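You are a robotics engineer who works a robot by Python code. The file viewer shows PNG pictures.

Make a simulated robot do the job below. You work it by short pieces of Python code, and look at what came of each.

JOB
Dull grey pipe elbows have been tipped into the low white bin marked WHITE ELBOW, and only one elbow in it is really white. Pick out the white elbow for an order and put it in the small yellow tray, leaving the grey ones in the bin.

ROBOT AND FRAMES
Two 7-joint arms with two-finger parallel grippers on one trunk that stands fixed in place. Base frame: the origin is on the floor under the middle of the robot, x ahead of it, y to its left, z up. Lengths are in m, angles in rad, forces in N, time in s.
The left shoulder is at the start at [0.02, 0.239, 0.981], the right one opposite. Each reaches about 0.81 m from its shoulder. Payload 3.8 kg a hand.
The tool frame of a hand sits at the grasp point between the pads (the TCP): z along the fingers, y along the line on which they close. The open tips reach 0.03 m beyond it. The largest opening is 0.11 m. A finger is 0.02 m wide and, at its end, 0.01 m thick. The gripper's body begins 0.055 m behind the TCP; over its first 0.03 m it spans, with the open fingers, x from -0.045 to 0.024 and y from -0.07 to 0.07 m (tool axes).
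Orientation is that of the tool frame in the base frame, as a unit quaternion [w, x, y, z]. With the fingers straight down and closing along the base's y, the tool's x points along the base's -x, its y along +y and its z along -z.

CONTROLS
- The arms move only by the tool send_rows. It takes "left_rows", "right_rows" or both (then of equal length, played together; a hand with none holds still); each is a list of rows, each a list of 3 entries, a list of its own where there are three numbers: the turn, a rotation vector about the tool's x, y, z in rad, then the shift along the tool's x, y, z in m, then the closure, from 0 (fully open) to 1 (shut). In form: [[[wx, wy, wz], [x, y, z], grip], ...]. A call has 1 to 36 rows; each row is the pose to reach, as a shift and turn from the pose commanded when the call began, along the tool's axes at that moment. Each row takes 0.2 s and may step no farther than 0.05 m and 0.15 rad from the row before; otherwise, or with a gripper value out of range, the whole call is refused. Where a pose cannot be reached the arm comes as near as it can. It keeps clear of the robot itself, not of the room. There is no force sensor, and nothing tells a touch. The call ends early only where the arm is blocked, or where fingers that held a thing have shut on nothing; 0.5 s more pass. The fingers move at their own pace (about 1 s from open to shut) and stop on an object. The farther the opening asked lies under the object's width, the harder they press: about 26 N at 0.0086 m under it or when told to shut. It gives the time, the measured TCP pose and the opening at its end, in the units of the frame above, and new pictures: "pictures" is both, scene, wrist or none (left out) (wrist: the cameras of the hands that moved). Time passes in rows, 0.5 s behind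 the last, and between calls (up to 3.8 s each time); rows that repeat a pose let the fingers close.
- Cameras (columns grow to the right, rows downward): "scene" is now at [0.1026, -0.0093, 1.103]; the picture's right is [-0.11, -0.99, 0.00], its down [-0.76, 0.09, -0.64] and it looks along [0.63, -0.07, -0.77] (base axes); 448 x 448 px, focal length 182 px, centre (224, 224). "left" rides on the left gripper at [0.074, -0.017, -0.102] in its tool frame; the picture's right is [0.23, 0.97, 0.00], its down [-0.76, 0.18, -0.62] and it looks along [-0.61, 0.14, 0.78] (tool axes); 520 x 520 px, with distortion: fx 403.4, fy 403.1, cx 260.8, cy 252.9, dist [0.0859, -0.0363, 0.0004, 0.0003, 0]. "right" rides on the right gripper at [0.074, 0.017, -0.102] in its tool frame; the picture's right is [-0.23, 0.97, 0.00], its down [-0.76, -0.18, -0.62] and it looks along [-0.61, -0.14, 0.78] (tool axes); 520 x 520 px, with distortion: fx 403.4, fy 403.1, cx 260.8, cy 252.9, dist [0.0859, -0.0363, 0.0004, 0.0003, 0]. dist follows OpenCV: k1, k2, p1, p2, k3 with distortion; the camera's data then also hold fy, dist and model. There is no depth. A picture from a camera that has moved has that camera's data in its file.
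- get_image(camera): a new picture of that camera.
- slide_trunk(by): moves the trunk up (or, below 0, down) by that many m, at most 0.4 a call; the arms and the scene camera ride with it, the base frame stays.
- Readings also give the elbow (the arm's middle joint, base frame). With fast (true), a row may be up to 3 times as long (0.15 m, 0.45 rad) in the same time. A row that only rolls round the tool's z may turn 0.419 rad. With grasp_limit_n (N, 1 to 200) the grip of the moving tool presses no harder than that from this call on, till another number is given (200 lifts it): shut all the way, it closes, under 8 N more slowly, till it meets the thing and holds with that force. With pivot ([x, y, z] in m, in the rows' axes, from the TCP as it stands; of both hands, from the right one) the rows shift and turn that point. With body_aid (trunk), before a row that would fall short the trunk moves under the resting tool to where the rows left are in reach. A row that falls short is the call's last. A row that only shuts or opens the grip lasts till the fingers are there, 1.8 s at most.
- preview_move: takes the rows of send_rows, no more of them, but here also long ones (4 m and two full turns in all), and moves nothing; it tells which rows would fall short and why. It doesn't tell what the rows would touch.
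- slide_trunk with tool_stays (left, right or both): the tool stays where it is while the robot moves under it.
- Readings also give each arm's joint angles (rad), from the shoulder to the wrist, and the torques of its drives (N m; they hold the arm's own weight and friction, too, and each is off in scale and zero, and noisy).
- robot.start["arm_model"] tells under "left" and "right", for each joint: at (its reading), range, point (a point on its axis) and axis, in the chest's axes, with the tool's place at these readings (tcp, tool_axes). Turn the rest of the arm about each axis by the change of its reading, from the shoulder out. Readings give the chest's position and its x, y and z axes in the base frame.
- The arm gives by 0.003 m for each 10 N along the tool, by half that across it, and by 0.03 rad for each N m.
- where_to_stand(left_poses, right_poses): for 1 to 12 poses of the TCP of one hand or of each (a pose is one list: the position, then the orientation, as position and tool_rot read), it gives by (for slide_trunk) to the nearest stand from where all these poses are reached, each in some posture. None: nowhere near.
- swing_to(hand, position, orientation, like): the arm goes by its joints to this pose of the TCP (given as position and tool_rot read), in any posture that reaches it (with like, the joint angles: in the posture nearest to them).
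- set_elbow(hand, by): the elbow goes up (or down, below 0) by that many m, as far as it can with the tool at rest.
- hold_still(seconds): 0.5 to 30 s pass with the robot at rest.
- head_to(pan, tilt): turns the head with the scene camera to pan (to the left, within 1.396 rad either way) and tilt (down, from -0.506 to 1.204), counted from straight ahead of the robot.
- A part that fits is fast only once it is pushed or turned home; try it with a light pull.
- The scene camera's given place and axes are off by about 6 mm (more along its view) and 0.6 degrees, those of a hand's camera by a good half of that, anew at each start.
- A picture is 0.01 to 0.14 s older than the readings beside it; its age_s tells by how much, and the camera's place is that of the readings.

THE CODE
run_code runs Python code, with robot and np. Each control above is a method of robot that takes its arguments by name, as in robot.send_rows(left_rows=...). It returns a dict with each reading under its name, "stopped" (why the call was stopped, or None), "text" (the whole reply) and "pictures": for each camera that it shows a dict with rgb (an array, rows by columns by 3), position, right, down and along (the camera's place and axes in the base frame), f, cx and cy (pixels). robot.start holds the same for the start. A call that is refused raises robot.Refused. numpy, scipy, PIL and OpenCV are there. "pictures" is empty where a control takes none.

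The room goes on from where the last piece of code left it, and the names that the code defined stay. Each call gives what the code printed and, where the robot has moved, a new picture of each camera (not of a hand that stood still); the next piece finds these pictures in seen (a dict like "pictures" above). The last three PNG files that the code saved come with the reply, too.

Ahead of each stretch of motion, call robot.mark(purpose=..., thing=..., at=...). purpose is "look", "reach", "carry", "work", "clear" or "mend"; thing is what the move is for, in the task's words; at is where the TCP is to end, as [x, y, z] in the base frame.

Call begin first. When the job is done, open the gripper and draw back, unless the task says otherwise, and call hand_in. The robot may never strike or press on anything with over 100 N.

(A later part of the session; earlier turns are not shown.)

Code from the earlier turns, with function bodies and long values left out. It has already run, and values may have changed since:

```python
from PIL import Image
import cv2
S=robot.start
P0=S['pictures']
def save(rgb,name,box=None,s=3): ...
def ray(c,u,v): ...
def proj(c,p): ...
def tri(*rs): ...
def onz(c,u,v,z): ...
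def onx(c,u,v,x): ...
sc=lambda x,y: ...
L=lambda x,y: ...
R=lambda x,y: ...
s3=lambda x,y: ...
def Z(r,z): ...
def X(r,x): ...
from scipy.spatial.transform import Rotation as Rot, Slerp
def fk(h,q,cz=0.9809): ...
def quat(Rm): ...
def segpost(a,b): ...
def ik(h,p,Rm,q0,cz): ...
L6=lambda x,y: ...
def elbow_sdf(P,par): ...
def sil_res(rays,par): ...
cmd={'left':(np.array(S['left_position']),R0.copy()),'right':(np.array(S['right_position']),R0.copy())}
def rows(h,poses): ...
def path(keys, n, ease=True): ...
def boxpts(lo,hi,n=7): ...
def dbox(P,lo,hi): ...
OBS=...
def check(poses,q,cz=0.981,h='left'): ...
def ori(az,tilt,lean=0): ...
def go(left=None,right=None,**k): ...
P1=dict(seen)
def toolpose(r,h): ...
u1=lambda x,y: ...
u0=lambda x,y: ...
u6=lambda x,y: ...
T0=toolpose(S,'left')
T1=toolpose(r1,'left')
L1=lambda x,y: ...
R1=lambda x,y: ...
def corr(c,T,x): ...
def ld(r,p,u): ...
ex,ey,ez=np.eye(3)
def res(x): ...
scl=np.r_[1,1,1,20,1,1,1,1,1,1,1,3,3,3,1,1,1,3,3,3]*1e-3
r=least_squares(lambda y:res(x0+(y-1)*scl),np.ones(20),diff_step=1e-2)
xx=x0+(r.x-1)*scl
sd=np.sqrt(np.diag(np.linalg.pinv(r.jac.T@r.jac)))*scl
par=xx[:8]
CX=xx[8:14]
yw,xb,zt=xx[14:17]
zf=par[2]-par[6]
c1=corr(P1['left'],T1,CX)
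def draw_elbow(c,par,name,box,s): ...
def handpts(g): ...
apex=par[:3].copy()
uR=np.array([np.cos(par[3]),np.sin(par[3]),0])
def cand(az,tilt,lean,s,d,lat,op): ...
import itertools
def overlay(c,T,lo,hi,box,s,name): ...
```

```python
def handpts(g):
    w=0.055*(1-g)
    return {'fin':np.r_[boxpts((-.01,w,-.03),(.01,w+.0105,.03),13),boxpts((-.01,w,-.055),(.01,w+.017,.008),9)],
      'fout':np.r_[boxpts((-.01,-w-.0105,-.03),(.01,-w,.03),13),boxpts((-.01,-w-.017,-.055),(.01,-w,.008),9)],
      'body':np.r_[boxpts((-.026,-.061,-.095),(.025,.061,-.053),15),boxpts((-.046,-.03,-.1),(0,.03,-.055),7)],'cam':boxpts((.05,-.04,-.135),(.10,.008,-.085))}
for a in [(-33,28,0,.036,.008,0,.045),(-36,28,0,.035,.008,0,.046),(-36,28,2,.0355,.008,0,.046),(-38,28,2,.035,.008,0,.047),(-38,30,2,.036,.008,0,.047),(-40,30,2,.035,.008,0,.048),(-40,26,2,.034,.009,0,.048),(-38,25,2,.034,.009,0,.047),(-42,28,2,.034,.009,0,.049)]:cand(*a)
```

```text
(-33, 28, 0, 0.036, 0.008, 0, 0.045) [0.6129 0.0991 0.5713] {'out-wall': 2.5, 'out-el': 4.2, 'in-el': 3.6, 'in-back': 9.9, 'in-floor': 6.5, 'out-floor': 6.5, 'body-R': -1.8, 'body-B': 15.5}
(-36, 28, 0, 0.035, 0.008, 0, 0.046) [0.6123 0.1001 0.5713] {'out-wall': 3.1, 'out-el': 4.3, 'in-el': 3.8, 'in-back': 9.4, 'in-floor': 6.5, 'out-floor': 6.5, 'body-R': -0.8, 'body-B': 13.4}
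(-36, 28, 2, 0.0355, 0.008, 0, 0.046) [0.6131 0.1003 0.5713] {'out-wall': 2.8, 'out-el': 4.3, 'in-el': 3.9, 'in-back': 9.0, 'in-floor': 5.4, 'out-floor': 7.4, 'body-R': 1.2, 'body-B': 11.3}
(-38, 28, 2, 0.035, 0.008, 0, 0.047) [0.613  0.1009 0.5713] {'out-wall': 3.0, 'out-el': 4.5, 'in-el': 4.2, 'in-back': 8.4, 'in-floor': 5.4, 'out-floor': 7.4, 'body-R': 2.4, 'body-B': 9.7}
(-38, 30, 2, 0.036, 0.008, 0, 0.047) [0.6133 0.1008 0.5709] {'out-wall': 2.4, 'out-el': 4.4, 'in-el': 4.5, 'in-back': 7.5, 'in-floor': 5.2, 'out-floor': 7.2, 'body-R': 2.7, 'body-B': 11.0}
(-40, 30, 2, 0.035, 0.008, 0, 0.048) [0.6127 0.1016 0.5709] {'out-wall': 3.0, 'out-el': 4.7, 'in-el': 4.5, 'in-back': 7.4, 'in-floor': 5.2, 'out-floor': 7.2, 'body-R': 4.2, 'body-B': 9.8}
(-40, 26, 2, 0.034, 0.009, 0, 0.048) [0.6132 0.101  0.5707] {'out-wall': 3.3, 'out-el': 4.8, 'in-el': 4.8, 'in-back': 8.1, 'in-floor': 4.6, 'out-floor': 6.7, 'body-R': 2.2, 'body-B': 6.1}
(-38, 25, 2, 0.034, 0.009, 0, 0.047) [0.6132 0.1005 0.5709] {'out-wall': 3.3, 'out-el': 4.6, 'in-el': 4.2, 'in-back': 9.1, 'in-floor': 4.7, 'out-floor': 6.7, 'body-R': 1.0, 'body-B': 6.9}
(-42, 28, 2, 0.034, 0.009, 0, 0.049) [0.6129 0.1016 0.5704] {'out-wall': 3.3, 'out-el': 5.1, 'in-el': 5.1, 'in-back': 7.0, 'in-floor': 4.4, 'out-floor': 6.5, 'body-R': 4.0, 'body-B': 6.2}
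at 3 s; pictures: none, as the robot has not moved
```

```python
G=(-39,30,4)
pg,Rg,g=cand(*G,.035,.008,0,.047)
cmd['left']=(0.5*(T1[0]+cmd['left'][0]),T1[1])
g=1-0.0465/.11
lp=path([[*cmd['left'][0],-33,32,8,g],[*(pg-0.04*Rg[:,2]),*G,g],[*pg,*G,g]],7)
for p,Rm,gg in lp:
    H={k:v@Rm.T+p for k,v in handpts(gg).items()};print(p,[round(float(elbow_sdf(H[k],par).min()),4) for k in('fin','fout')])
robot.mark(purpose='reach',thing='white elbow',at=pg.tolist())
r2=go(lp,pictures='both')
```

```text
(-39, 30, 4, 0.035, 0.008, 0, 0.047) [0.613  0.102  0.5709] {'out-wall': 3.2, 'out-el': 4.4, 'in-el': 3.6, 'in-back': 8.1, 'in-floor': 4.0, 'out-floor': 8.0, 'body-R': 6.6, 'body-B': 9.2}
[0.5842 0.1256 0.6329] [0.0283, 0.0415]
[0.5897 0.1226 0.6234] [0.0193, 0.0313]
[0.596  0.1186 0.6115] [0.01, 0.0199]
[0.602  0.1139 0.5988] [0.004, 0.0103]
[0.6071 0.109  0.5867] [0.0038, 0.0044]
[0.6109 0.1047 0.5768] [0.0037, 0.0036]
[0.613  0.102  0.5709] [0.0036, 0.0041]
time_s: 4.7
left_position: [0.6135, 0.1015, 0.5723]
left_tool_rot: [0.233, 0.311, 0.913, -0.12]
left_finger_gap: 0.0469
left_joint angles: [1.009, 0.29, -1.265, 0.887, 1.229, -0.819, -0.161]
left_joint torques: [18.91, -0.66, 6.29, 2.49, -0.12, 0.59, -0.11]
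left_elbow: [0.2932, 0.3062, 0.8184]
right_position: [0.3212, -0.3841, 0.8512]
right_tool_rot: [0.016, -0.258, 0.966, 0.004]
right_finger_gap: 0.1101
right_joint angles: [1.192, 1.473, -0.969, 2.196, 1.669, -1.742, 0.199]
right_joint torques: [5.48, 5.76, 4.57, -0.4, 0.13, 0.01, 0.11]
right_elbow: [0.0761, -0.557, 0.9785]
left joints allow a turn about the tool's z of: [2.793, -3.316]
trunk travel left (down, up): [-0.078, 0.492]
chest position: [-0.0006, 0.0006, 0.9819]
chest axes: [[1.0, 0.0, 0.0], [0.0, 1.0, -0.0001], [0.0, 0.0001, 1.0]]
head pan, tilt: [-0.113, 0.878]
at 5 s; pictures: scene, left
```

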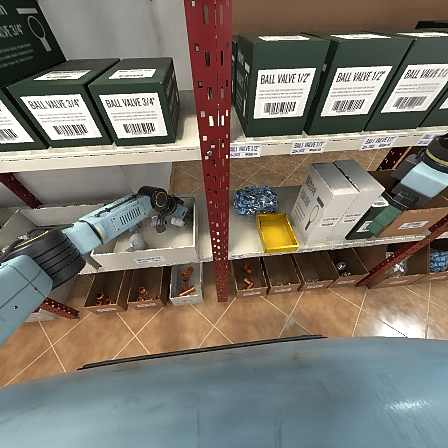

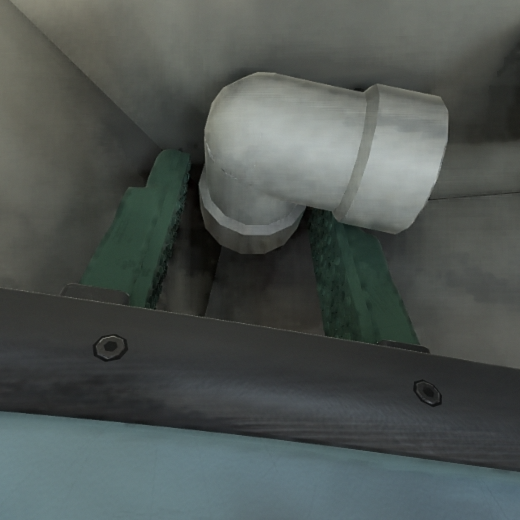

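```python
P2=dict(seen);T2=toolpose(r2,'left');c2=corr(P2['left'],T2,CX)
draw_elbow(c2,par,'a.png',(120,40,470,300),3.5)
for s in (0.025,0.042):print(T2[1].T@(apex+s*uR-T2[0]))
print(Z(ray(c2,60,52),zf),Z(ray(c2,490,195),zf))
```

```text
[ 0.01   -0.0009  0.0179]
[-0.0047  0.0009  0.0263]
[0.5616 0.0527 0.5336] [0.6605 0.1643 0.5336]
at 5 s; pictures: a.png
```

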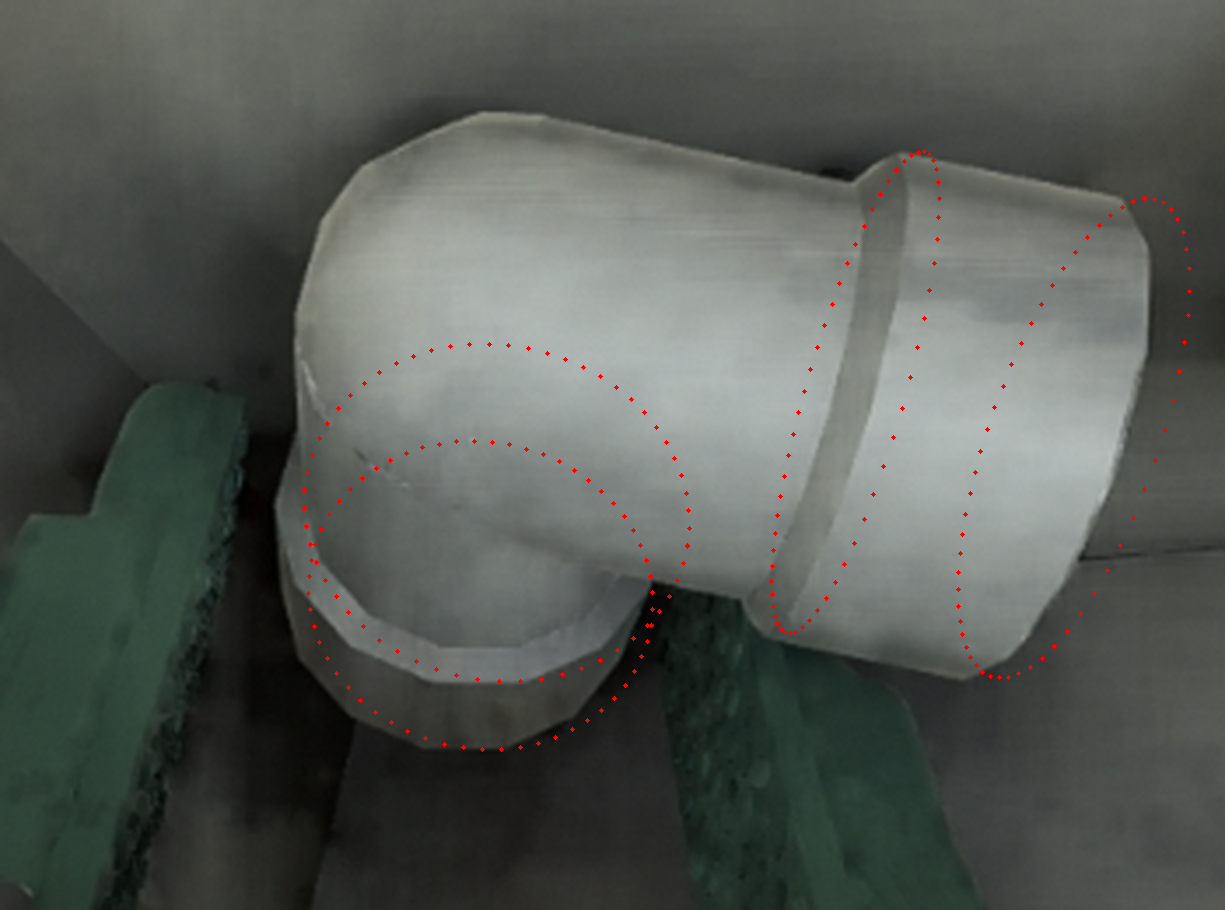

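```python
pg2=pg+0.0015*Rg[:,2]-0.001*Rg[:,1]
robot.mark(purpose='reach',thing='white elbow',at=pg2.tolist())
r3=go([(pg2,Rg,g),(pg2,Rg,1.0)],pictures='wrist')
```

```text
time_s: 5.3
left_position: [0.6137, 0.101, 0.5709]
left_tool_rot: [0.233, 0.311, 0.913, -0.12]
left_finger_gap: 0.0357
left_joint angles: [1.007, 0.288, -1.267, 0.887, 1.225, -0.815, -0.157]
left_joint torques: [18.66, 0.21, 6.42, 2.75, 0.0, 0.32, -0.16]
left_elbow: [0.2944, 0.3038, 0.8209]
right_position: [0.3212, -0.3842, 0.8512]
right_tool_rot: [0.016, -0.258, 0.966, 0.004]
right_finger_gap: 0.1101
right_joint angles: [1.192, 1.473, -0.969, 2.196, 1.669, -1.742, 0.199]
right_joint torques: [5.66, 5.55, 4.52, -0.21, 0.15, 0.0, 0.07]
right_elbow: [0.0761, -0.557, 0.9785]
left joints allow a turn about the tool's z of: [2.793, -3.316]
trunk travel left (down, up): [-0.078, 0.492]
chest position: [-0.0006, 0.0005, 0.9819]
chest axes: [[1.0, 0.0, 0.0], [0.0, 1.0, 0.0], [0.0, 0.0, 1.0]]
head pan, tilt: [-0.113, 0.878]
at 5 s; pictures: scene, left
```

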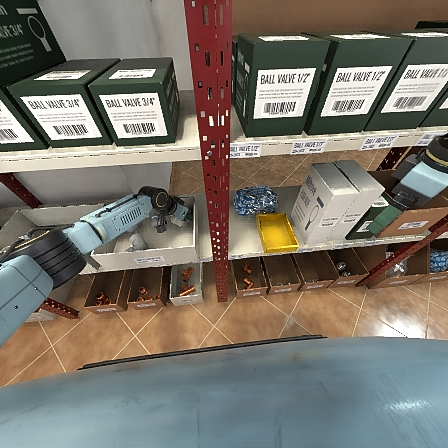

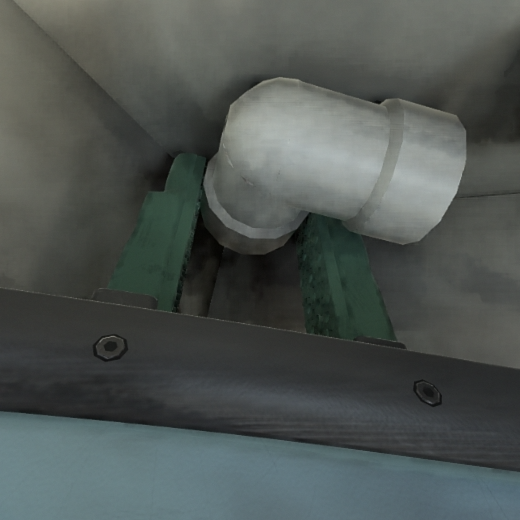

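```python
P3=dict(seen);T3=toolpose(r3,'left')
TR0=toolpose(S,'right')
for p in [(287,478),(338,570),(1064,303),(1060,428)]:
    a,d=R(*p);a=TR0[1].T@(a-TR0[0]);d=TR0[1].T@d;print(a+d*(0.03-a[2])/d[2])
def elbow_pts(par):
    A=np.array(par[:3]);o=[]
    for a in (par[3],par[3]+np.pi/2):
        u=np.array([np.cos(a),np.sin(a),0]);v=np.cross(ez,u)
        for ss,rr in ((0,par[5]),(.012,par[5]),(par[7],par[6]),(.033,par[6]),(par[4],par[6]),(-.008,.0136),(-.0137,.008)):
            o+=[A+ss*u+rr*(np.cos(t)*v+np.sin(t)*ez) for t in np.linspace(0,6.283,24)]
    return np.array(o)
p3=par.copy();p3[3]=np.radians(-39);p3[:2]+=[0.002,0.002]
EP=(elbow_pts(p3)-T3[0])@T3[1]
_hp=handpts
def handpts(g):
    o=_hp(min(g,1-.036/.11))
    if g>.9:o['elbow']=EP
    return o
OBS.update({'trayF':((.418,-.309,.53),(.428,-.189,.566)),'trayL':((.418,-.194,.53),(.584,-.189,.566)),'trayR':((.418,-.309,.53),(.584,-.304,.566)),'flush':((.44,-.55,.53),(.61,-.345,.78))})
PL=(-37,48,2)
above=np.array([0.487,-0.259,0.645])
keys=[[*pg2,*G,1],[0.590,0.122,0.63,*G,1],[0.52,0.14,0.685,-37,35,3,1],[0.42,0.125,0.697,-37,36,2,1],[0.355,0.06,0.69,-40,36,2,1],[0.343,-0.04,0.675,-42,38,2,1],[0.37,-0.16,0.66,-40,43,2,1],[0.425,-0.225,0.65,-38,46,2,1],[*above,*PL,1]]
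lp=path(keys,28)
qe=check(lp,np.array(r3['left_joint angles']))
print(robot.preview_move(left_rows=rows('left',lp))['text'])
check([(above-[0,0,.075],ori(*PL),1)],qe,cz=0.907)
E=EP@ori(*PL).T+above-[0,0,.075];print(E.min(0),E.max(0))
```

```text
[ 0.0094 -0.0536  0.03  ]
[-0.0076 -0.0533  0.03  ]
[0.0102 0.057  0.03  ]
[-0.0081  0.057   0.03  ]
[0.611 0.105 0.581] e0.000 [ 1.02  0.32 -1.27  0.95  1.22 -0.84 -0.13] [(0.01, 'elbow', 'shelf'), (0.01, 'fout', 'binR'), (0.013, 'body', 'binB')]
[0.607 0.11  0.594] e0.000 [ 1.03  0.37 -1.27  1.03  1.2  -0.87 -0.08] [(0.015, 'fout', 'binR'), (0.018, 'fin', 'binB'), (0.023, 'elbow', 'shelf')]
[0.601 0.115 0.61 ] e0.000 [ 1.04  0.42 -1.27  1.12  1.19 -0.9  -0.03] [(0.021, 'fout', 'binR'), (0.024, 'fin', 'binB'), (0.032, 'elbow', 'binR')]
[0.592 0.121 0.626] e0.000 [ 1.04  0.47 -1.27  1.22  1.18 -0.93  0.02] [(0.026, 'fout', 'binR'), (0.032, 'fin', 'binB'), (0.038, 'elbow', 'binR')]
[0.58  0.127 0.644] e0.000 [ 1.05  0.53 -1.26  1.34  1.16 -0.96  0.08] [(0.032, 'fout', 'binR'), (0.033, 'fore', 'upper'), (0.044, 'elbow', 'binR')]
[0.561 0.133 0.662] e0.000 [ 1.04  0.62 -1.25  1.5   1.11 -0.97  0.18] [(0.024, 'fore', 'upper'), (0.03, 'wrist', 'upper'), (0.041, 'fout', 'binR')]
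[0.537 0.139 0.678] e0.000 [ 1.01  0.7  -1.23  1.66  1.04 -0.98  0.29] [(0.016, 'fore', 'upper'), (0.018, 'wrist', 'upper'), (0.035, 'neck', 'upper')]
[0.512 0.14  0.687] e0.000 [ 0.99  0.76 -1.23  1.8   0.98 -0.99  0.38] [(0.011, 'fore', 'upper'), (0.011, 'wrist', 'upper'), (0.028, 'neck', 'upper')]
[0.481 0.137 0.692] e0.000 [ 0.95  0.81 -1.22  1.94  0.91 -1.02  0.47] [(0.015, 'fore', 'upper'), (0.015, 'wrist', 'upper'), (0.032, 'neck', 'upper')]
[0.447 0.132 0.696] e0.000 [ 0.92  0.85 -1.23  2.07  0.84 -1.06  0.57] [(0.03, 'elbow', 'binF'), (0.035, 'fore', 'upper'), (0.035, 'wrist', 'upper')]
[0.417 0.124 0.697] e0.000 [ 0.88  0.87 -1.23  2.18  0.76 -1.11  0.66] [(0.03, 'elbow', 'binF'), (0.038, 'fin', 'binF'), (0.04, 'fout', 'binF')]
[0.387 0.105 0.695] e0.000 [ 0.85  0.84 -1.25  2.26  0.68 -1.17  0.73] [(0.037, 'elbow', 'binF'), (0.038, 'fin', 'binF'), (0.051, 'elbow', 'binR')]
[0.363 0.077 0.692] e0.000 [ 0.83  0.77 -1.28  2.31  0.61 -1.24  0.79] [(0.049, 'fin', 'binF'), (0.051, 'elbow', 'binF'), (0.052, 'elbow', 'binR')]
[0.352 0.047 0.688] e0.000 [ 0.82  0.67 -1.31  2.3   0.55 -1.29  0.82] [(0.053, 'fin', 'binF'), (0.053, 'fin', 'binR'), (0.057, 'elbow', 'binF')]
[0.347 0.013 0.683] e0.000 [ 0.81  0.56 -1.35  2.25  0.5  -1.33  0.84] [(0.04, 'fin', 'post'), (0.049, 'elbow', 'post'), (0.06, 'body', 'post')]
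[ 0.343 -0.022  0.678] e0.000 [ 0.81  0.45 -1.38  2.19  0.44 -1.35  0.87] [(0.038, 'fin', 'post'), (0.051, 'elbow', 'post'), (0.053, 'body', 'post')]
[ 0.344 -0.056  0.673] e0.000 [ 0.8   0.35 -1.4   2.11  0.39 -1.36  0.88] [(0.038, 'fin', 'post'), (0.044, 'body', 'post'), (0.05, 'elbow', 'post')]
[ 0.348 -0.089  0.669] e0.000 [ 0.8   0.25 -1.41  2.02  0.34 -1.35  0.9 ] [(0.039, 'fin', 'post'), (0.04, 'body', 'post'), (0.047, 'elbow', 'post')]
[ 0.357 -0.121  0.665] e0.000 [ 0.8   0.15 -1.42  1.91  0.3  -1.32  0.91] [(0.034, 'body', 'post'), (0.045, 'elbow', 'post'), (0.048, 'fin', 'post')]
[ 0.366 -0.15   0.661] e0.000 [ 0.8   0.07 -1.43  1.8   0.27 -1.28  0.92] [(0.036, 'body', 'post'), (0.058, 'elbow', 'post'), (0.063, 'fin', 'post')]
[ 0.378 -0.175  0.658] e0.000 [ 0.81 -0.   -1.43  1.69  0.24 -1.24  0.93] [(0.047, 'body', 'post'), (0.063, 'elbow', 'trayF'), (0.063, 'elbow', 'trayL')]
[ 0.395 -0.197  0.654] e0.000 [ 0.82 -0.07 -1.43  1.56  0.23 -1.18  0.92] [(0.054, 'body', 'post'), (0.054, 'elbow', 'trayF'), (0.054, 'elbow', 'trayL')]
[ 0.413 -0.215  0.651] e0.000 [ 0.83 -0.14 -1.42  1.43  0.23 -1.12  0.92] [(0.044, 'elbow', 'trayF'), (0.044, 'elbow', 'trayL'), (0.057, 'fin', 'trayF')]
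[ 0.431 -0.229  0.649] e0.000 [ 0.85 -0.19 -1.41  1.31  0.23 -1.06  0.9 ] [(0.041, 'elbow', 'trayF'), (0.041, 'elbow', 'trayL'), (0.054, 'fore', 'post')]
[ 0.447 -0.24   0.648] e0.000 [ 0.87 -0.24 -1.4   1.2   0.24 -0.99  0.89] [(0.04, 'elbow', 'trayL'), (0.041, 'elbow', 'trayF'), (0.045, 'fore', 'post')]
[ 0.463 -0.249  0.646] e0.000 [ 0.89 -0.28 -1.39  1.1   0.25 -0.93  0.87] [(0.038, 'fore', 'post'), (0.039, 'elbow', 'trayL'), (0.043, 'elbow', 'trayF')]
[ 0.476 -0.255  0.646] e0.000 [ 0.91 -0.32 -1.38  1.    0.27 -0.88  0.85] [(0.031, 'fore', 'post'), (0.04, 'elbow', 'trayL'), (0.048, 'elbow', 'trayF')]
[ 0.487 -0.259  0.645] e0.000 [ 0.92 -0.35 -1.37  0.92  0.28 -0.84  0.83] [(0.027, 'fore', 'post'), (0.042, 'elbow', 'trayL'), (0.045, 'fout', 'flush')]
every row is in reach
[ 0.487 -0.259  0.57 ] e0.000 [ 0.92 -0.35 -1.37  0.92  0.28 -0.83  0.83] [(-0.007, 'elbow', 'shelf'), (0.004, 'fout', 'trayR'), (0.008, 'fin', 'shelf')]
[ 0.4564 -0.2883  0.527 ] [ 0.5158 -0.2048  0.5744]
at 5 s; pictures: scene
```

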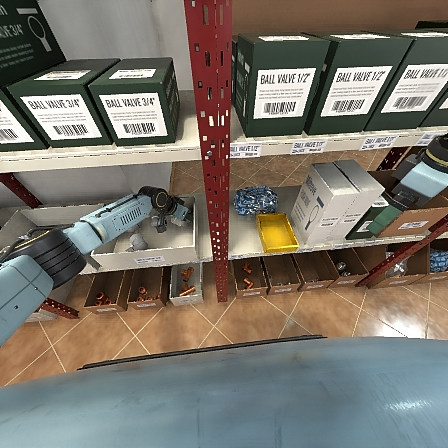

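```python
mid=np.array([0.418,-0.222,0.65]);MO=(-37,44,1)
keys=[[*pg2,*G,1],[0.590,0.122,0.626,-39,32,4,1],[0.52,0.14,0.674,-38,37,3,1],[0.42,0.125,0.695,-38,37,2,1],[0.355,0.06,0.69,-40,36,2,1],[0.343,-0.04,0.675,-41,38,2,1],[0.366,-0.16,0.66,-39,42,1,1],[*mid,*MO,1]]
lp=path(keys,24)
qe=check(lp[3:13],np.array(r3['left_joint angles']))
mn=min(dbox(v@Rm.T+p,*b) for p,Rm,gg in lp[3:] for v in handpts(gg).values() for b in OBS.values());print(mn)
assert mn>0.018
robot.mark(purpose='carry',thing='white elbow',at=[0.475,-0.256,0.577])
r4=go(lp,pictures='both')
```

```text
[0.587 0.123 0.629] e0.000 [ 1.02  0.5  -1.25  1.28  1.15 -0.9   0.04] [(0.028, 'fout', 'binR'), (0.037, 'cam', 'binF'), (0.037, 'fin', 'binB')]
[0.57  0.13  0.646] e0.000 [ 1.    0.59 -1.24  1.43  1.11 -0.91  0.13] [(0.035, 'fout', 'binR'), (0.037, 'cam', 'binF'), (0.039, 'fore', 'upper')]
[0.545 0.137 0.663] e0.000 [ 0.98  0.68 -1.22  1.61  1.04 -0.91  0.23] [(0.033, 'fore', 'upper'), (0.037, 'wrist', 'upper'), (0.045, 'cam', 'binF')]
[0.518 0.14  0.675] e0.000 [ 0.95  0.75 -1.21  1.76  0.97 -0.93  0.33] [(0.026, 'fore', 'upper'), (0.027, 'wrist', 'upper'), (0.044, 'neck', 'upper')]
[0.486 0.138 0.684] e0.000 [ 0.92  0.81 -1.21  1.91  0.91 -0.98  0.43] [(0.023, 'fore', 'upper'), (0.023, 'wrist', 'upper'), (0.034, 'elbow', 'binF')]
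[0.452 0.133 0.692] e0.000 [ 0.89  0.85 -1.2   2.05  0.84 -1.03  0.53] [(0.026, 'elbow', 'binF'), (0.036, 'fore', 'upper'), (0.036, 'fout', 'binF')]
[0.42  0.125 0.695] e0.000 [ 0.86  0.87 -1.21  2.17  0.76 -1.08  0.62] [(0.028, 'elbow', 'binF'), (0.036, 'fin', 'binF'), (0.038, 'fout', 'binF')]
[0.389 0.107 0.694] e0.000 [ 0.82  0.84 -1.23  2.26  0.68 -1.15  0.7 ] [(0.035, 'elbow', 'binF'), (0.036, 'fin', 'binF'), (0.05, 'elbow', 'binR')]
[0.363 0.077 0.692] e0.000 [ 0.8   0.76 -1.26  2.31  0.6  -1.24  0.77] [(0.048, 'fin', 'binF'), (0.05, 'elbow', 'binF'), (0.052, 'elbow', 'binR')]
[0.352 0.046 0.688] e0.000 [ 0.8   0.66 -1.29  2.3   0.55 -1.31  0.81] [(0.053, 'fin', 'binF'), (0.053, 'fin', 'binR'), (0.057, 'fin', 'post')]
0.025659262238600437
time_s: 10.6
left_position: [0.4186, -0.2206, 0.6516]
left_tool_rot: [0.354, 0.291, 0.879, -0.13]
left_finger_gap: 0.0356
left_joint angles: [0.85, -0.173, -1.414, 1.375, 0.239, -1.131, 0.916]
left_joint torques: [13.53, -7.07, 6.98, 4.28, -0.65, 0.6, -0.19]
left_elbow: [0.2575, 0.1569, 0.778]
right_position: [0.3211, -0.3842, 0.851]
right_tool_rot: [0.016, -0.258, 0.966, 0.004]
right_finger_gap: 0.1101
right_joint angles: [1.192, 1.473, -0.967, 2.197, 1.669, -1.744, 0.199]
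right_joint torques: [5.85, 5.81, 4.65, -0.03, 0.12, 0.02, 0.1]
right_elbow: [0.0789, -0.5546, 0.9757]
left joints allow a turn about the tool's z of: [4.887, -0.873]
trunk travel left (down, up): [-0.078, 0.492]
chest position: [-0.0006, 0.0005, 0.9815]
chest axes: [[1.0, 0.0, 0.0], [0.0, 1.0, 0.0], [0.0, 0.0, 1.0]]
head pan, tilt: [-0.113, 0.878]
at 11 s; pictures: scene, left
```

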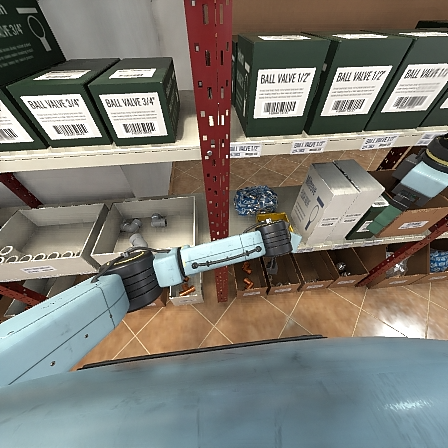

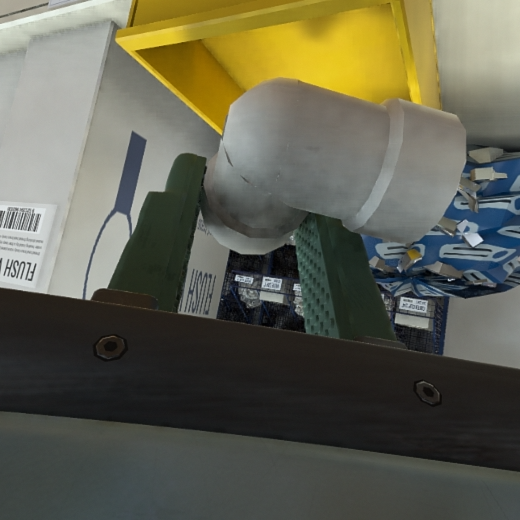

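```python
P4=dict(seen);T4=toolpose(r4,'left');c4=corr(P4['left'],T4,CX)
print('FR rim',tri(ray(c4,115,37),R(441,325),R1(438,196)),Z(ray(c4,115,37),.563),Z(ray(P4['left'],115,37),.563))
print('inner rim right',Z(ray(c4,133,50),.563),Z(ray(c4,221,130),.563),'left',Z(ray(c4,392,4),.563),Z(ray(c4,412,98),.563))
pr=robot.get_image(camera='right')['pictures']['right'];save(pr['rgb'],'b.png',None,2)
save(P4['left']['rgb'],'a.png',(100,0,480,270),3.5)
q4=np.array(r4['left_joint angles'])
for cz in (0.9815,0.907):
  for o in [(-33,46,0),(-35,44,0),(-36,47,0),(-38,48,0),(-40,50,0),(-38,42,0)]:
    p=np.array([0.473,-0.256,0.577]);q,e=ik('left',p,ori(*o),q4,cz);pts=fk('left',q,cz)[2]
    pv=robot.preview_move(left_rows=rows('left',[(p+[0,0,.9815-cz],ori(*o),1)]))['text']
    print(cz,o,round(e,4),round(segpost(pts[3],pts[5]),3),q.round(2),pv[:150])
```

```text
FR rim (array([ 0.4172, -0.3081,  0.5677]), [0.0025, 0.0015, 0.0034]) [ 0.4257 -0.3171  0.563 ] [ 0.4231 -0.3185  0.563 ]
inner rim right [ 0.4351 -0.3154  0.563 ] [ 0.515  -0.3171  0.563 ] left [ 0.437  -0.1958  0.563 ] [ 0.4962 -0.1964  0.563 ]
0.9815 (-33, 46, 0) 0.0098 0.101 [ 0.89 -0.38 -1.57  0.79  0.23 -0.77  1.05] left hand would fall short: row 1 (row 1: the arm would meet the robot's body; short by 0.044 m and 0.035 rad; no clear posture reaches the last pose 
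0.9815 (-35, 44, 0) 0.0098 0.095 [ 0.91 -0.38 -1.57  0.78  0.32 -0.76  0.97] left hand would fall short: row 1 (row 1: the arm would meet the robot's body; short by 0.043 m and 0.017 rad; no clear posture reaches the last pose 
0.9815 (-36, 47, 0) 0.0054 0.097 [ 0.89 -0.38 -1.57  0.77  0.24 -0.71  1.  ] left hand would fall short: row 1 (row 1: the arm would meet the robot's body; short by 0.037 m and 0.017 rad; the last pose is in reach with the trun
0.9815 (-38, 48, 0) 0.0023 0.095 [ 0.89 -0.38 -1.57  0.76  0.24 -0.67  0.98] left hand would fall short: row 1 (row 1: the arm would meet the robot's body; short by 0.035 m and 0.035 rad; the last pose is in reach with the trun
0.9815 (-40, 50, 0) 0.0 0.095 [ 0.83 -0.37 -1.46  0.76  0.16 -0.63  0.89] left hand would fall short: row 1 (row 1: the arm would meet the robot's body; short by 0.029 m and 0.035 rad; the last pose is in reach with the trun
0.9815 (-38, 42, 0) 0.0093 0.089 [ 0.93 -0.38 -1.57  0.77  0.42 -0.74  0.86] left hand would fall short: row 1 (row 1: the arm would meet the robot's body; short by 0.04 m and 0.017 rad; no clear posture reaches the last pose f
0.907 (-33, 46, 0) 0.0 0.098 [ 0.92 -0.36 -1.38  0.98  0.23 -0.98  0.91] every row is in reach
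0.907 (-35, 44, 0) 0.0 0.093 [ 0.93 -0.36 -1.37  0.97  0.3  -0.98  0.84] every row is in reach
0.907 (-36, 47, 0) 0.0 0.093 [ 0.92 -0.34 -1.39  1.01  0.25 -0.94  0.87] every row is in reach
0.907 (-38, 48, 0) 0.0 0.09 [ 0.92 -0.32 -1.4   1.02  0.26 -0.91  0.84] every row is in reach
0.907 (-40, 50, 0) 0.0 0.088 [ 0.91 -0.29 -1.41  1.05  0.24 -0.86  0.84] every row is in reach
0.907 (-38, 42, 0) 0.0 0.086 [ 0.94 -0.36 -1.36  0.96  0.38 -0.97  0.74] every row is in reach
at 11 s; pictures: scene, b.png, a.png
```

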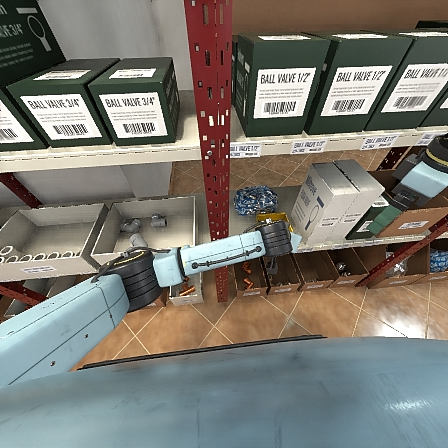

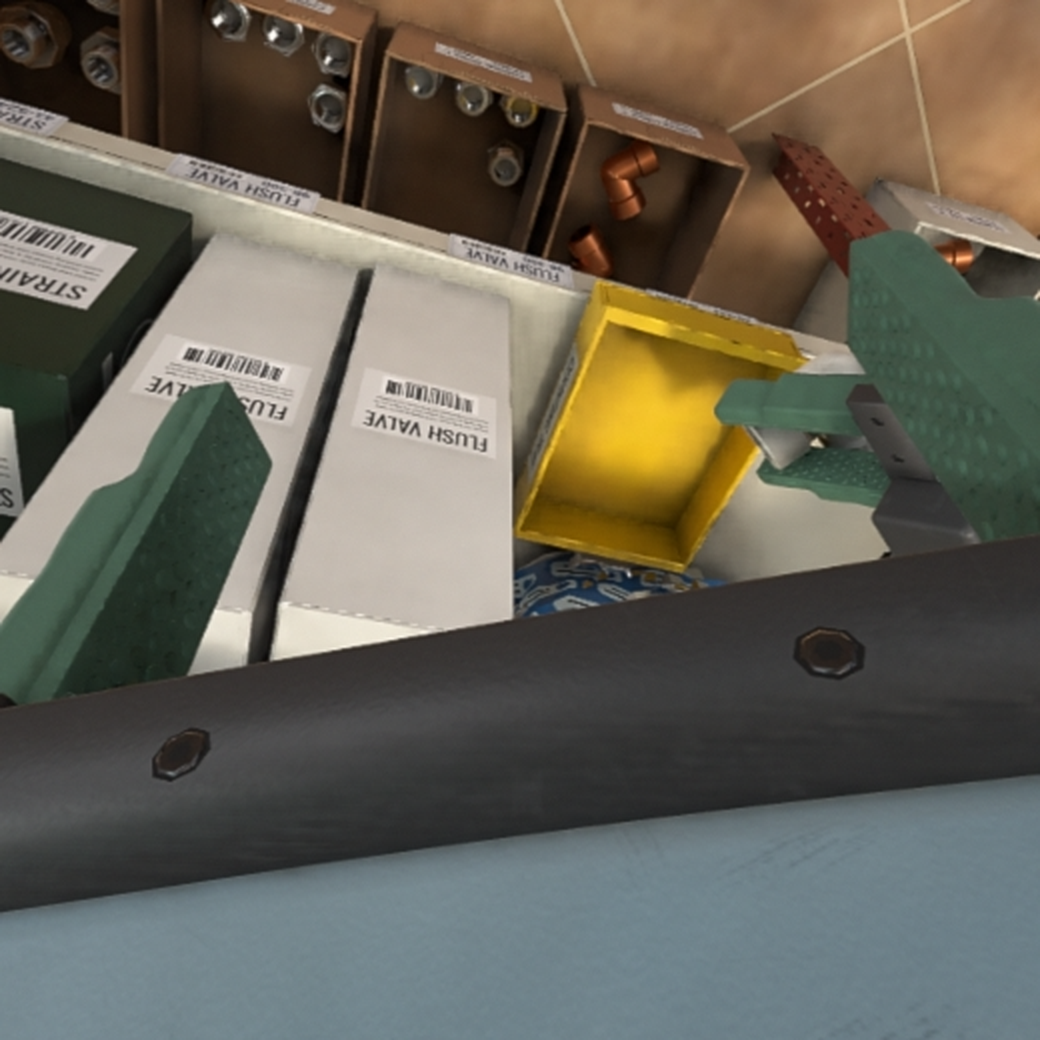

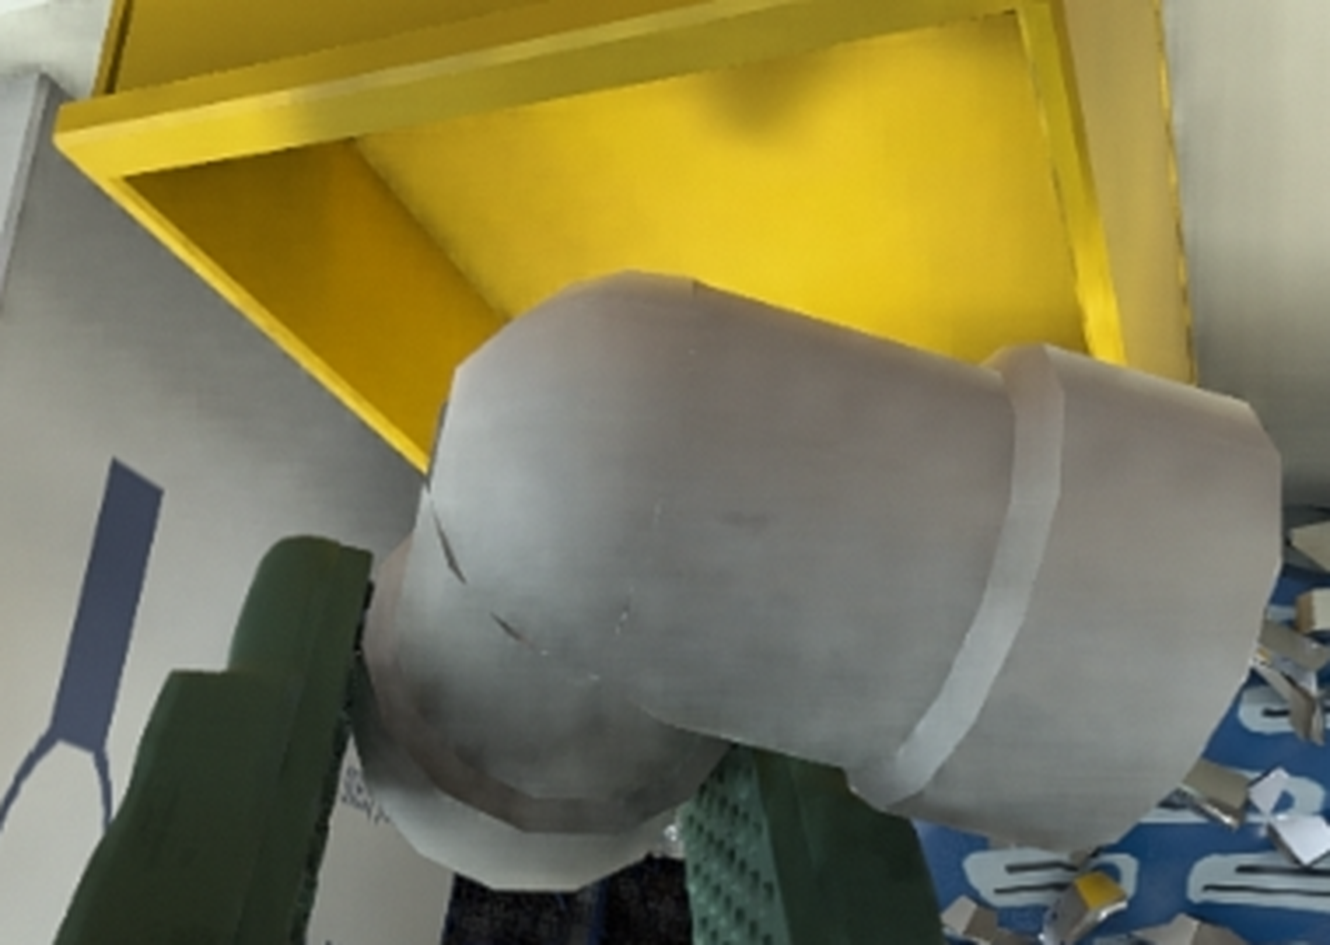

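```python
L4=lambda x,y:ray(c4,100+x/3.5-.5,y/3.5-.5)
def Y(r,y): o,d=r; return o+d*(y-o[1])/d[1]
zr=0.570
iR=[Z(L4(120,178),zr),Z(L4(428,462),zr)];iL=[Z(L4(1020,12),zr),Z(L4(1092,355),zr)];print(iR,iL)
yR=np.mean([p[1] for p in iR]);yL=np.mean([p[1] for p in iL])
print('floor',Y(L4(355,140),yR),Y(L4(505,318),yR),'outer foot',Y(L4(1195,380),yL+.003),Y(L4(1162,5),yL+.003))
OBS.update({'trayF':((.418,yR-.003,.53),(.429,yL+.003,.571)),'trayL':((.418,yL,.53),(.584,yL+.004,.571)),'trayR':((.418,yR-.004,.53),(.584,yR,.571))})
PL=(-37,43,3);Rp=ori(*PL)
E=EP@Rp.T;pl=np.array([0.474,-0.2555,0.5336-E[:,2].min()+0.001]);print(pl,(E+pl).min(0),(E+pl).max(0))
for gg in (1,1-.044/.11):
    print(sorted((round(float(dbox(v@Rp.T+pl,*b)),4),k,o) for k,v in handpts(gg).items() for o,b in OBS.items())[:6])
above=pl+[0,0,0.072]
lp=path([[*mid,*MO,1],[*above,*PL,1]],5)
check(lp,q4)
robot.mark(purpose='carry',thing='white elbow',at=pl.tolist())
r5=go(lp,pictures='both')
```

```text
[array([ 0.4274, -0.3051,  0.57  ]), array([ 0.5038, -0.3075,  0.57  ])] [array([ 0.4284, -0.1937,  0.57  ]), array([ 0.4867, -0.1945,  0.57  ])]
floor [ 0.4684 -0.3063  0.5347] [ 0.5164 -0.3063  0.5355] outer foot [ 0.5552 -0.1911  0.5365] [ 0.4775 -0.1911  0.5303]
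[ 0.474  -0.2555  0.5764] [ 0.4414 -0.2842  0.5346] [ 0.5013 -0.2004  0.5795]
[(0.001, 'elbow', 'shelf'), (0.0063, 'elbow', 'trayL'), (0.0108, 'fout', 'trayR'), (0.0124, 'elbow', 'trayF'), (0.0127, 'fin', 'shelf'), (0.0151, 'fout', 'shelf')]
[(0.0076, 'fout', 'trayR'), (0.0124, 'fin', 'shelf'), (0.0131, 'fout', 'trayF'), (0.0153, 'fout', 'shelf'), (0.0209, 'fin', 'trayL'), (0.025, 'body', 'trayL')]
[ 0.426 -0.227  0.65 ] e0.000 [ 0.86 -0.2  -1.41  1.32  0.26 -1.11  0.9 ] [(0.037, 'elbow', 'trayF'), (0.037, 'elbow', 'trayL'), (0.051, 'fout', 'trayF')]
[ 0.439 -0.234  0.649] e0.000 [ 0.88 -0.23 -1.39  1.24  0.29 -1.07  0.87] [(0.037, 'elbow', 'trayL'), (0.038, 'elbow', 'trayF'), (0.048, 'fore', 'post')]
[ 0.453 -0.243  0.649] e0.000 [ 0.9  -0.27 -1.38  1.14  0.32 -1.02  0.84] [(0.037, 'elbow', 'trayL'), (0.039, 'elbow', 'trayF'), (0.039, 'fore', 'post')]
[ 0.466 -0.251  0.649] e0.000 [ 0.92 -0.31 -1.36  1.04  0.35 -0.97  0.8 ] [(0.031, 'fore', 'post'), (0.038, 'elbow', 'trayL'), (0.042, 'elbow', 'trayF')]
[ 0.474 -0.256  0.648] e0.000 [ 0.93 -0.34 -1.35  0.97  0.38 -0.94  0.78] [(0.027, 'fore', 'post'), (0.039, 'elbow', 'trayL'), (0.045, 'elbow', 'trayF')]
time_s: 12.4
left_position: [0.4739, -0.2568, 0.6499]
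left_tool_rot: [0.342, 0.283, 0.885, -0.141]
left_finger_gap: 0.0356
left_joint angles: [0.991, -0.335, -1.449, 0.969, 0.442, -0.906, 0.855]
left_joint torques: [15.85, -7.03, 6.65, 3.16, -0.45, 0.6, -0.2]
left_elbow: [0.2687, 0.1041, 0.8217]
right_position: [0.3212, -0.3842, 0.851]
right_tool_rot: [0.016, -0.259, 0.966, 0.004]
right_finger_gap: 0.1101
right_joint angles: [1.192, 1.475, -0.969, 2.197, 1.669, -1.742, 0.199]
right_joint torques: [5.87, 5.65, 4.49, -0.31, 0.16, 0.03, 0.05]
right_elbow: [0.0787, -0.5572, 0.9794]
left joints allow a turn about the tool's z of: [2.094, 0.0]
trunk travel left (down, up): [-0.078, 0.492]
chest position: [-0.0006, 0.0005, 0.9818]
chest axes: [[1.0, 0.0, 0.0], [0.0, 1.0, 0.0], [0.0, 0.0, 1.0]]
head pan, tilt: [-0.113, 0.878]
at 12 s; pictures: scene, left
```

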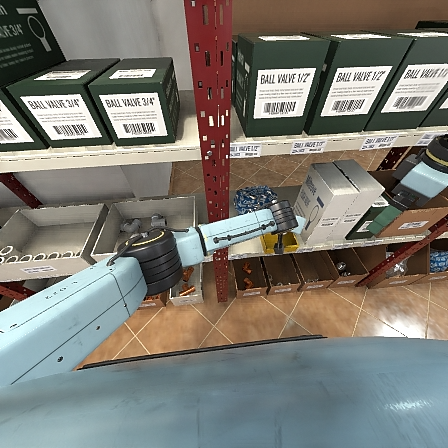

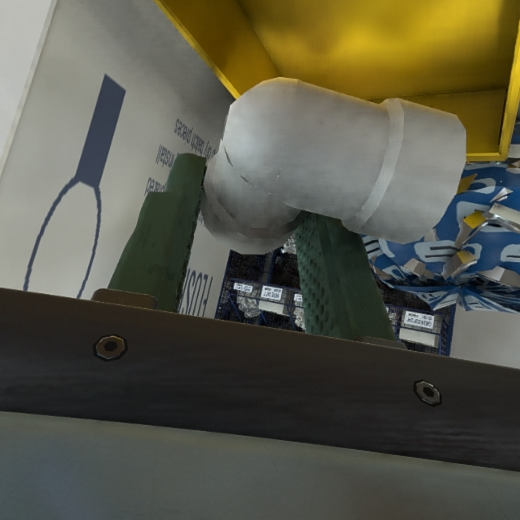

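```python
P5=dict(seen);T5=toolpose(r5,'left');c5=corr(P5['left'],T5,CX)
a=Z(ray(c5,499,154),.57);b=Z(ray(c5,163,0),.57);print('inner BL rim',a,'right rim',b,'floor corner',X(ray(c5,281,77),a[0]),X(ray(c5,505,89),a[0]))
E=EP@T5[1].T+T5[0];print(E.min(0),E.max(0))
uv=np.array([proj(c5,p) for p in E]);print(uv.min(0),uv.max(0))
pts=fk('left',np.array(r5['left_joint angles']))[2];print('post',segpost(pts[3],pts[5]))
dz=0.535-E[:,2].min();print(dz)
assert a[1]-E[:,1].max()>0.004 and -0.077<dz<-0.068 and abs(uv[:,0].max()-466)<12
robot.mark(purpose='carry',thing='white elbow',at=(T5[0]+[0,0,dz]).tolist())
r6=robot.slide_trunk(by=float(dz));print(r6['text'])
```

```text
inner BL rim [ 0.5792 -0.1958  0.57  ] right rim [ 0.4558 -0.3056  0.57  ] floor corner [ 0.5792 -0.3269  0.5137] [ 0.5792 -0.1975  0.5354]
[ 0.4413 -0.2856  0.6079] [ 0.5013 -0.2019  0.653 ]
[203.4337  85.124 ] [465.7909 259.6046]
post 0.08101206530542818
-0.07286008182480097
time_s: 13.8
left_position: [0.4755, -0.2559, 0.5774]
left_tool_rot: [0.342, 0.283, 0.885, -0.141]
left_finger_gap: 0.0356
left_joint angles: [1.007, -0.332, -1.466, 0.972, 0.459, -0.902, 0.869]
left_joint torques: [14.92, -7.27, 6.19, 3.22, -0.63, 0.63, -0.14]
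left_elbow: [0.2717, 0.1078, 0.7515]
right_position: [0.3215, -0.3836, 0.777]
right_tool_rot: [0.017, -0.258, 0.966, 0.004]
right_finger_gap: 0.1101
right_joint angles: [1.206, 1.475, -0.977, 2.196, 1.672, -1.742, 0.199]
right_joint torques: [5.63, 5.31, 4.38, -0.2, 0.04, 0.12, 0.06]
right_elbow: [0.0783, -0.5584, 0.9049]
trunk travel left (down, up): [-0.005, 0.565]
chest position: [0.0008, 0.0005, 0.9083]
chest axes: [[1.0, 0.0, 0.0], [0.0, 1.0, 0.0], [0.0, 0.0, 1.0]]
head pan, tilt: [-0.113, 0.878]
at 14 s; pictures: scene, right, left
```

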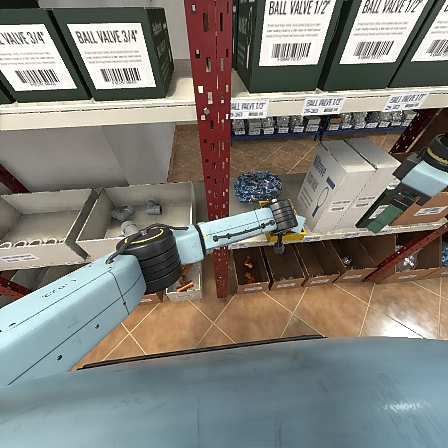

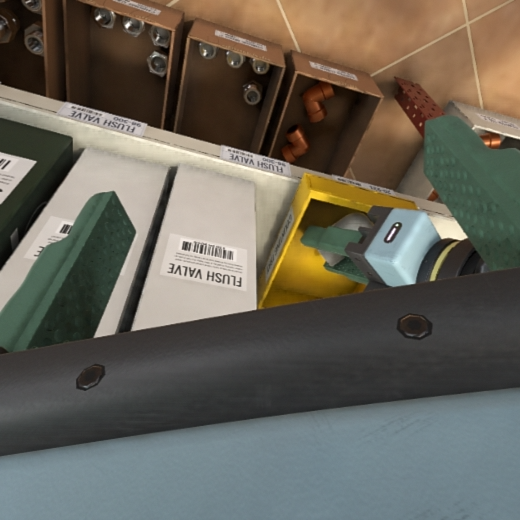

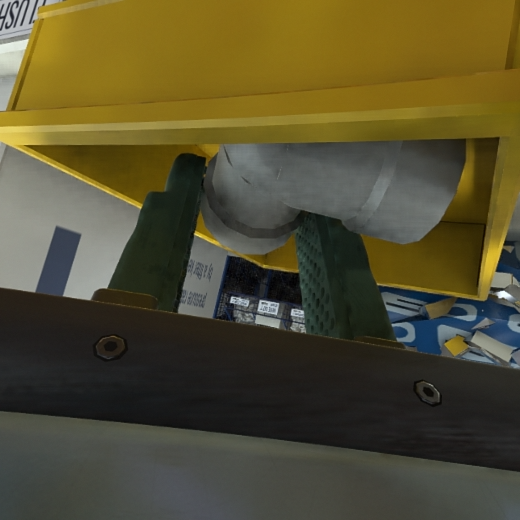

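```python
T6=toolpose(r6,'left');p6=T6[0];cmd['left']=(p6,Rp)
go_=1-0.046/.11;end=np.array([0.365,-0.175,0.675])
lp=[(p6,Rp,go_),(p6+[0,0,.001],Rp,go_)]+path([[*(p6+[0,0,.001]),*PL,go_],[*(p6+[-.014,.011,.045]),*PL,go_],[0.42,-0.215,0.66,-37,40,2,go_],[*end,-37,30,0,0.35]],9)
check(lp,np.array(r6['left_joint angles']),cz=0.908)
robot.mark(purpose='clear',thing='white elbow',at=end.tolist())
mn=min(dbox(v@Rm.T+p,*OBS['post']) for p,Rm,gg in lp for v in handpts(gg).values());assert mn>0.03
r7=go(lp,pictures='both')
pr=robot.get_image(camera='right')['pictures']['right'];save(pr['rgb'],'b.png',None,2)
save(r7['pictures']['scene']['rgb'],'a.png',(80,150,340,290),5)
```

```text
[ 0.476 -0.256  0.577] e0.000 [ 1.01 -0.33 -1.47  0.96  0.47 -0.9   0.86] [(0.006, 'fout', 'trayR'), (0.013, 'fin', 'shelf'), (0.014, 'fout', 'trayF')]
[ 0.476 -0.256  0.578] e0.000 [ 1.01 -0.33 -1.46  0.97  0.47 -0.91  0.86] [(0.006, 'fout', 'trayR'), (0.014, 'fin', 'shelf'), (0.015, 'fout', 'trayF')]
[ 0.473 -0.254  0.59 ] e0.000 [ 1.03 -0.32 -1.46  1.02  0.47 -0.94  0.87] [(0.01, 'fout', 'trayR'), (0.02, 'fout', 'trayF'), (0.023, 'fore', 'post')]
[ 0.468 -0.25   0.607] e0.000 [ 1.04 -0.29 -1.44  1.1   0.48 -1.    0.88] [(0.022, 'fout', 'trayR'), (0.023, 'fore', 'post'), (0.029, 'fout', 'trayF')]
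[ 0.46  -0.244  0.625] e0.000 [ 1.06 -0.25 -1.43  1.21  0.48 -1.08  0.91] [(0.025, 'fore', 'post'), (0.034, 'fout', 'trayF'), (0.038, 'fout', 'trayR')]
[ 0.445 -0.233  0.643] e0.000 [ 1.08 -0.21 -1.42  1.34  0.5  -1.17  0.93] [(0.032, 'fore', 'post'), (0.045, 'fout', 'trayF'), (0.046, 'fin', 'trayL')]
[ 0.425 -0.219  0.657] e0.000 [ 1.09 -0.17 -1.42  1.46  0.52 -1.28  0.96] [(0.042, 'fore', 'post'), (0.056, 'fin', 'trayL'), (0.058, 'body', 'post')]
[ 0.407 -0.205  0.666] e0.000 [ 1.09 -0.14 -1.41  1.56  0.55 -1.37  0.98] [(0.053, 'fore', 'post'), (0.057, 'body', 'post'), (0.064, 'fin', 'trayF')]
[ 0.389 -0.193  0.671] e0.000 [ 1.1  -0.13 -1.4   1.63  0.6  -1.46  0.99] [(0.057, 'body', 'post'), (0.061, 'fore', 'post'), (0.071, 'fin', 'trayL')]
[ 0.374 -0.182  0.674] e0.000 [ 1.11 -0.12 -1.39  1.68  0.65 -1.53  1.  ] [(0.058, 'body', 'post'), (0.066, 'fore', 'post'), (0.07, 'fin', 'post')]
[ 0.365 -0.175  0.675] e0.000 [ 1.11 -0.12 -1.39  1.71  0.68 -1.58  1.01] [(0.059, 'body', 'post'), (0.067, 'fin', 'post'), (0.069, 'fore', 'post')]
time_s: 16.8
left_position: [0.3638, -0.1763, 0.6737]
left_tool_rot: [0.249, 0.308, 0.915, -0.083]
left_finger_gap: 0.0719
left_joint angles: [1.094, -0.12, -1.386, 1.707, 0.656, -1.578, 1.002]
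left_joint torques: [13.64, -4.11, 7.82, 2.98, -0.57, 0.32, -0.13]
left_elbow: [0.3031, 0.1692, 0.7701]
right_position: [0.3207, -0.3828, 0.7771]
right_tool_rot: [0.015, -0.258, 0.966, 0.004]
right_finger_gap: 0.1101
right_joint angles: [1.206, 1.475, -0.979, 2.196, 1.67, -1.744, 0.199]
right_joint torques: [5.7, 4.95, 4.57, 0.07, 0.13, -0.04, 0.1]
right_elbow: [0.0795, -0.5554, 0.9048]
left joints allow a turn about the tool's z of: [4.538, -1.571]
trunk travel left (down, up): [-0.005, 0.565]
chest position: [0.0008, 0.0005, 0.9079]
chest axes: [[1.0, 0.0, 0.0], [0.0, 1.0, 0.0], [0.0, 0.0, 1.0]]
head pan, tilt: [-0.113, 0.878]
at 17 s; pictures: scene, left, b.png, a.png
```

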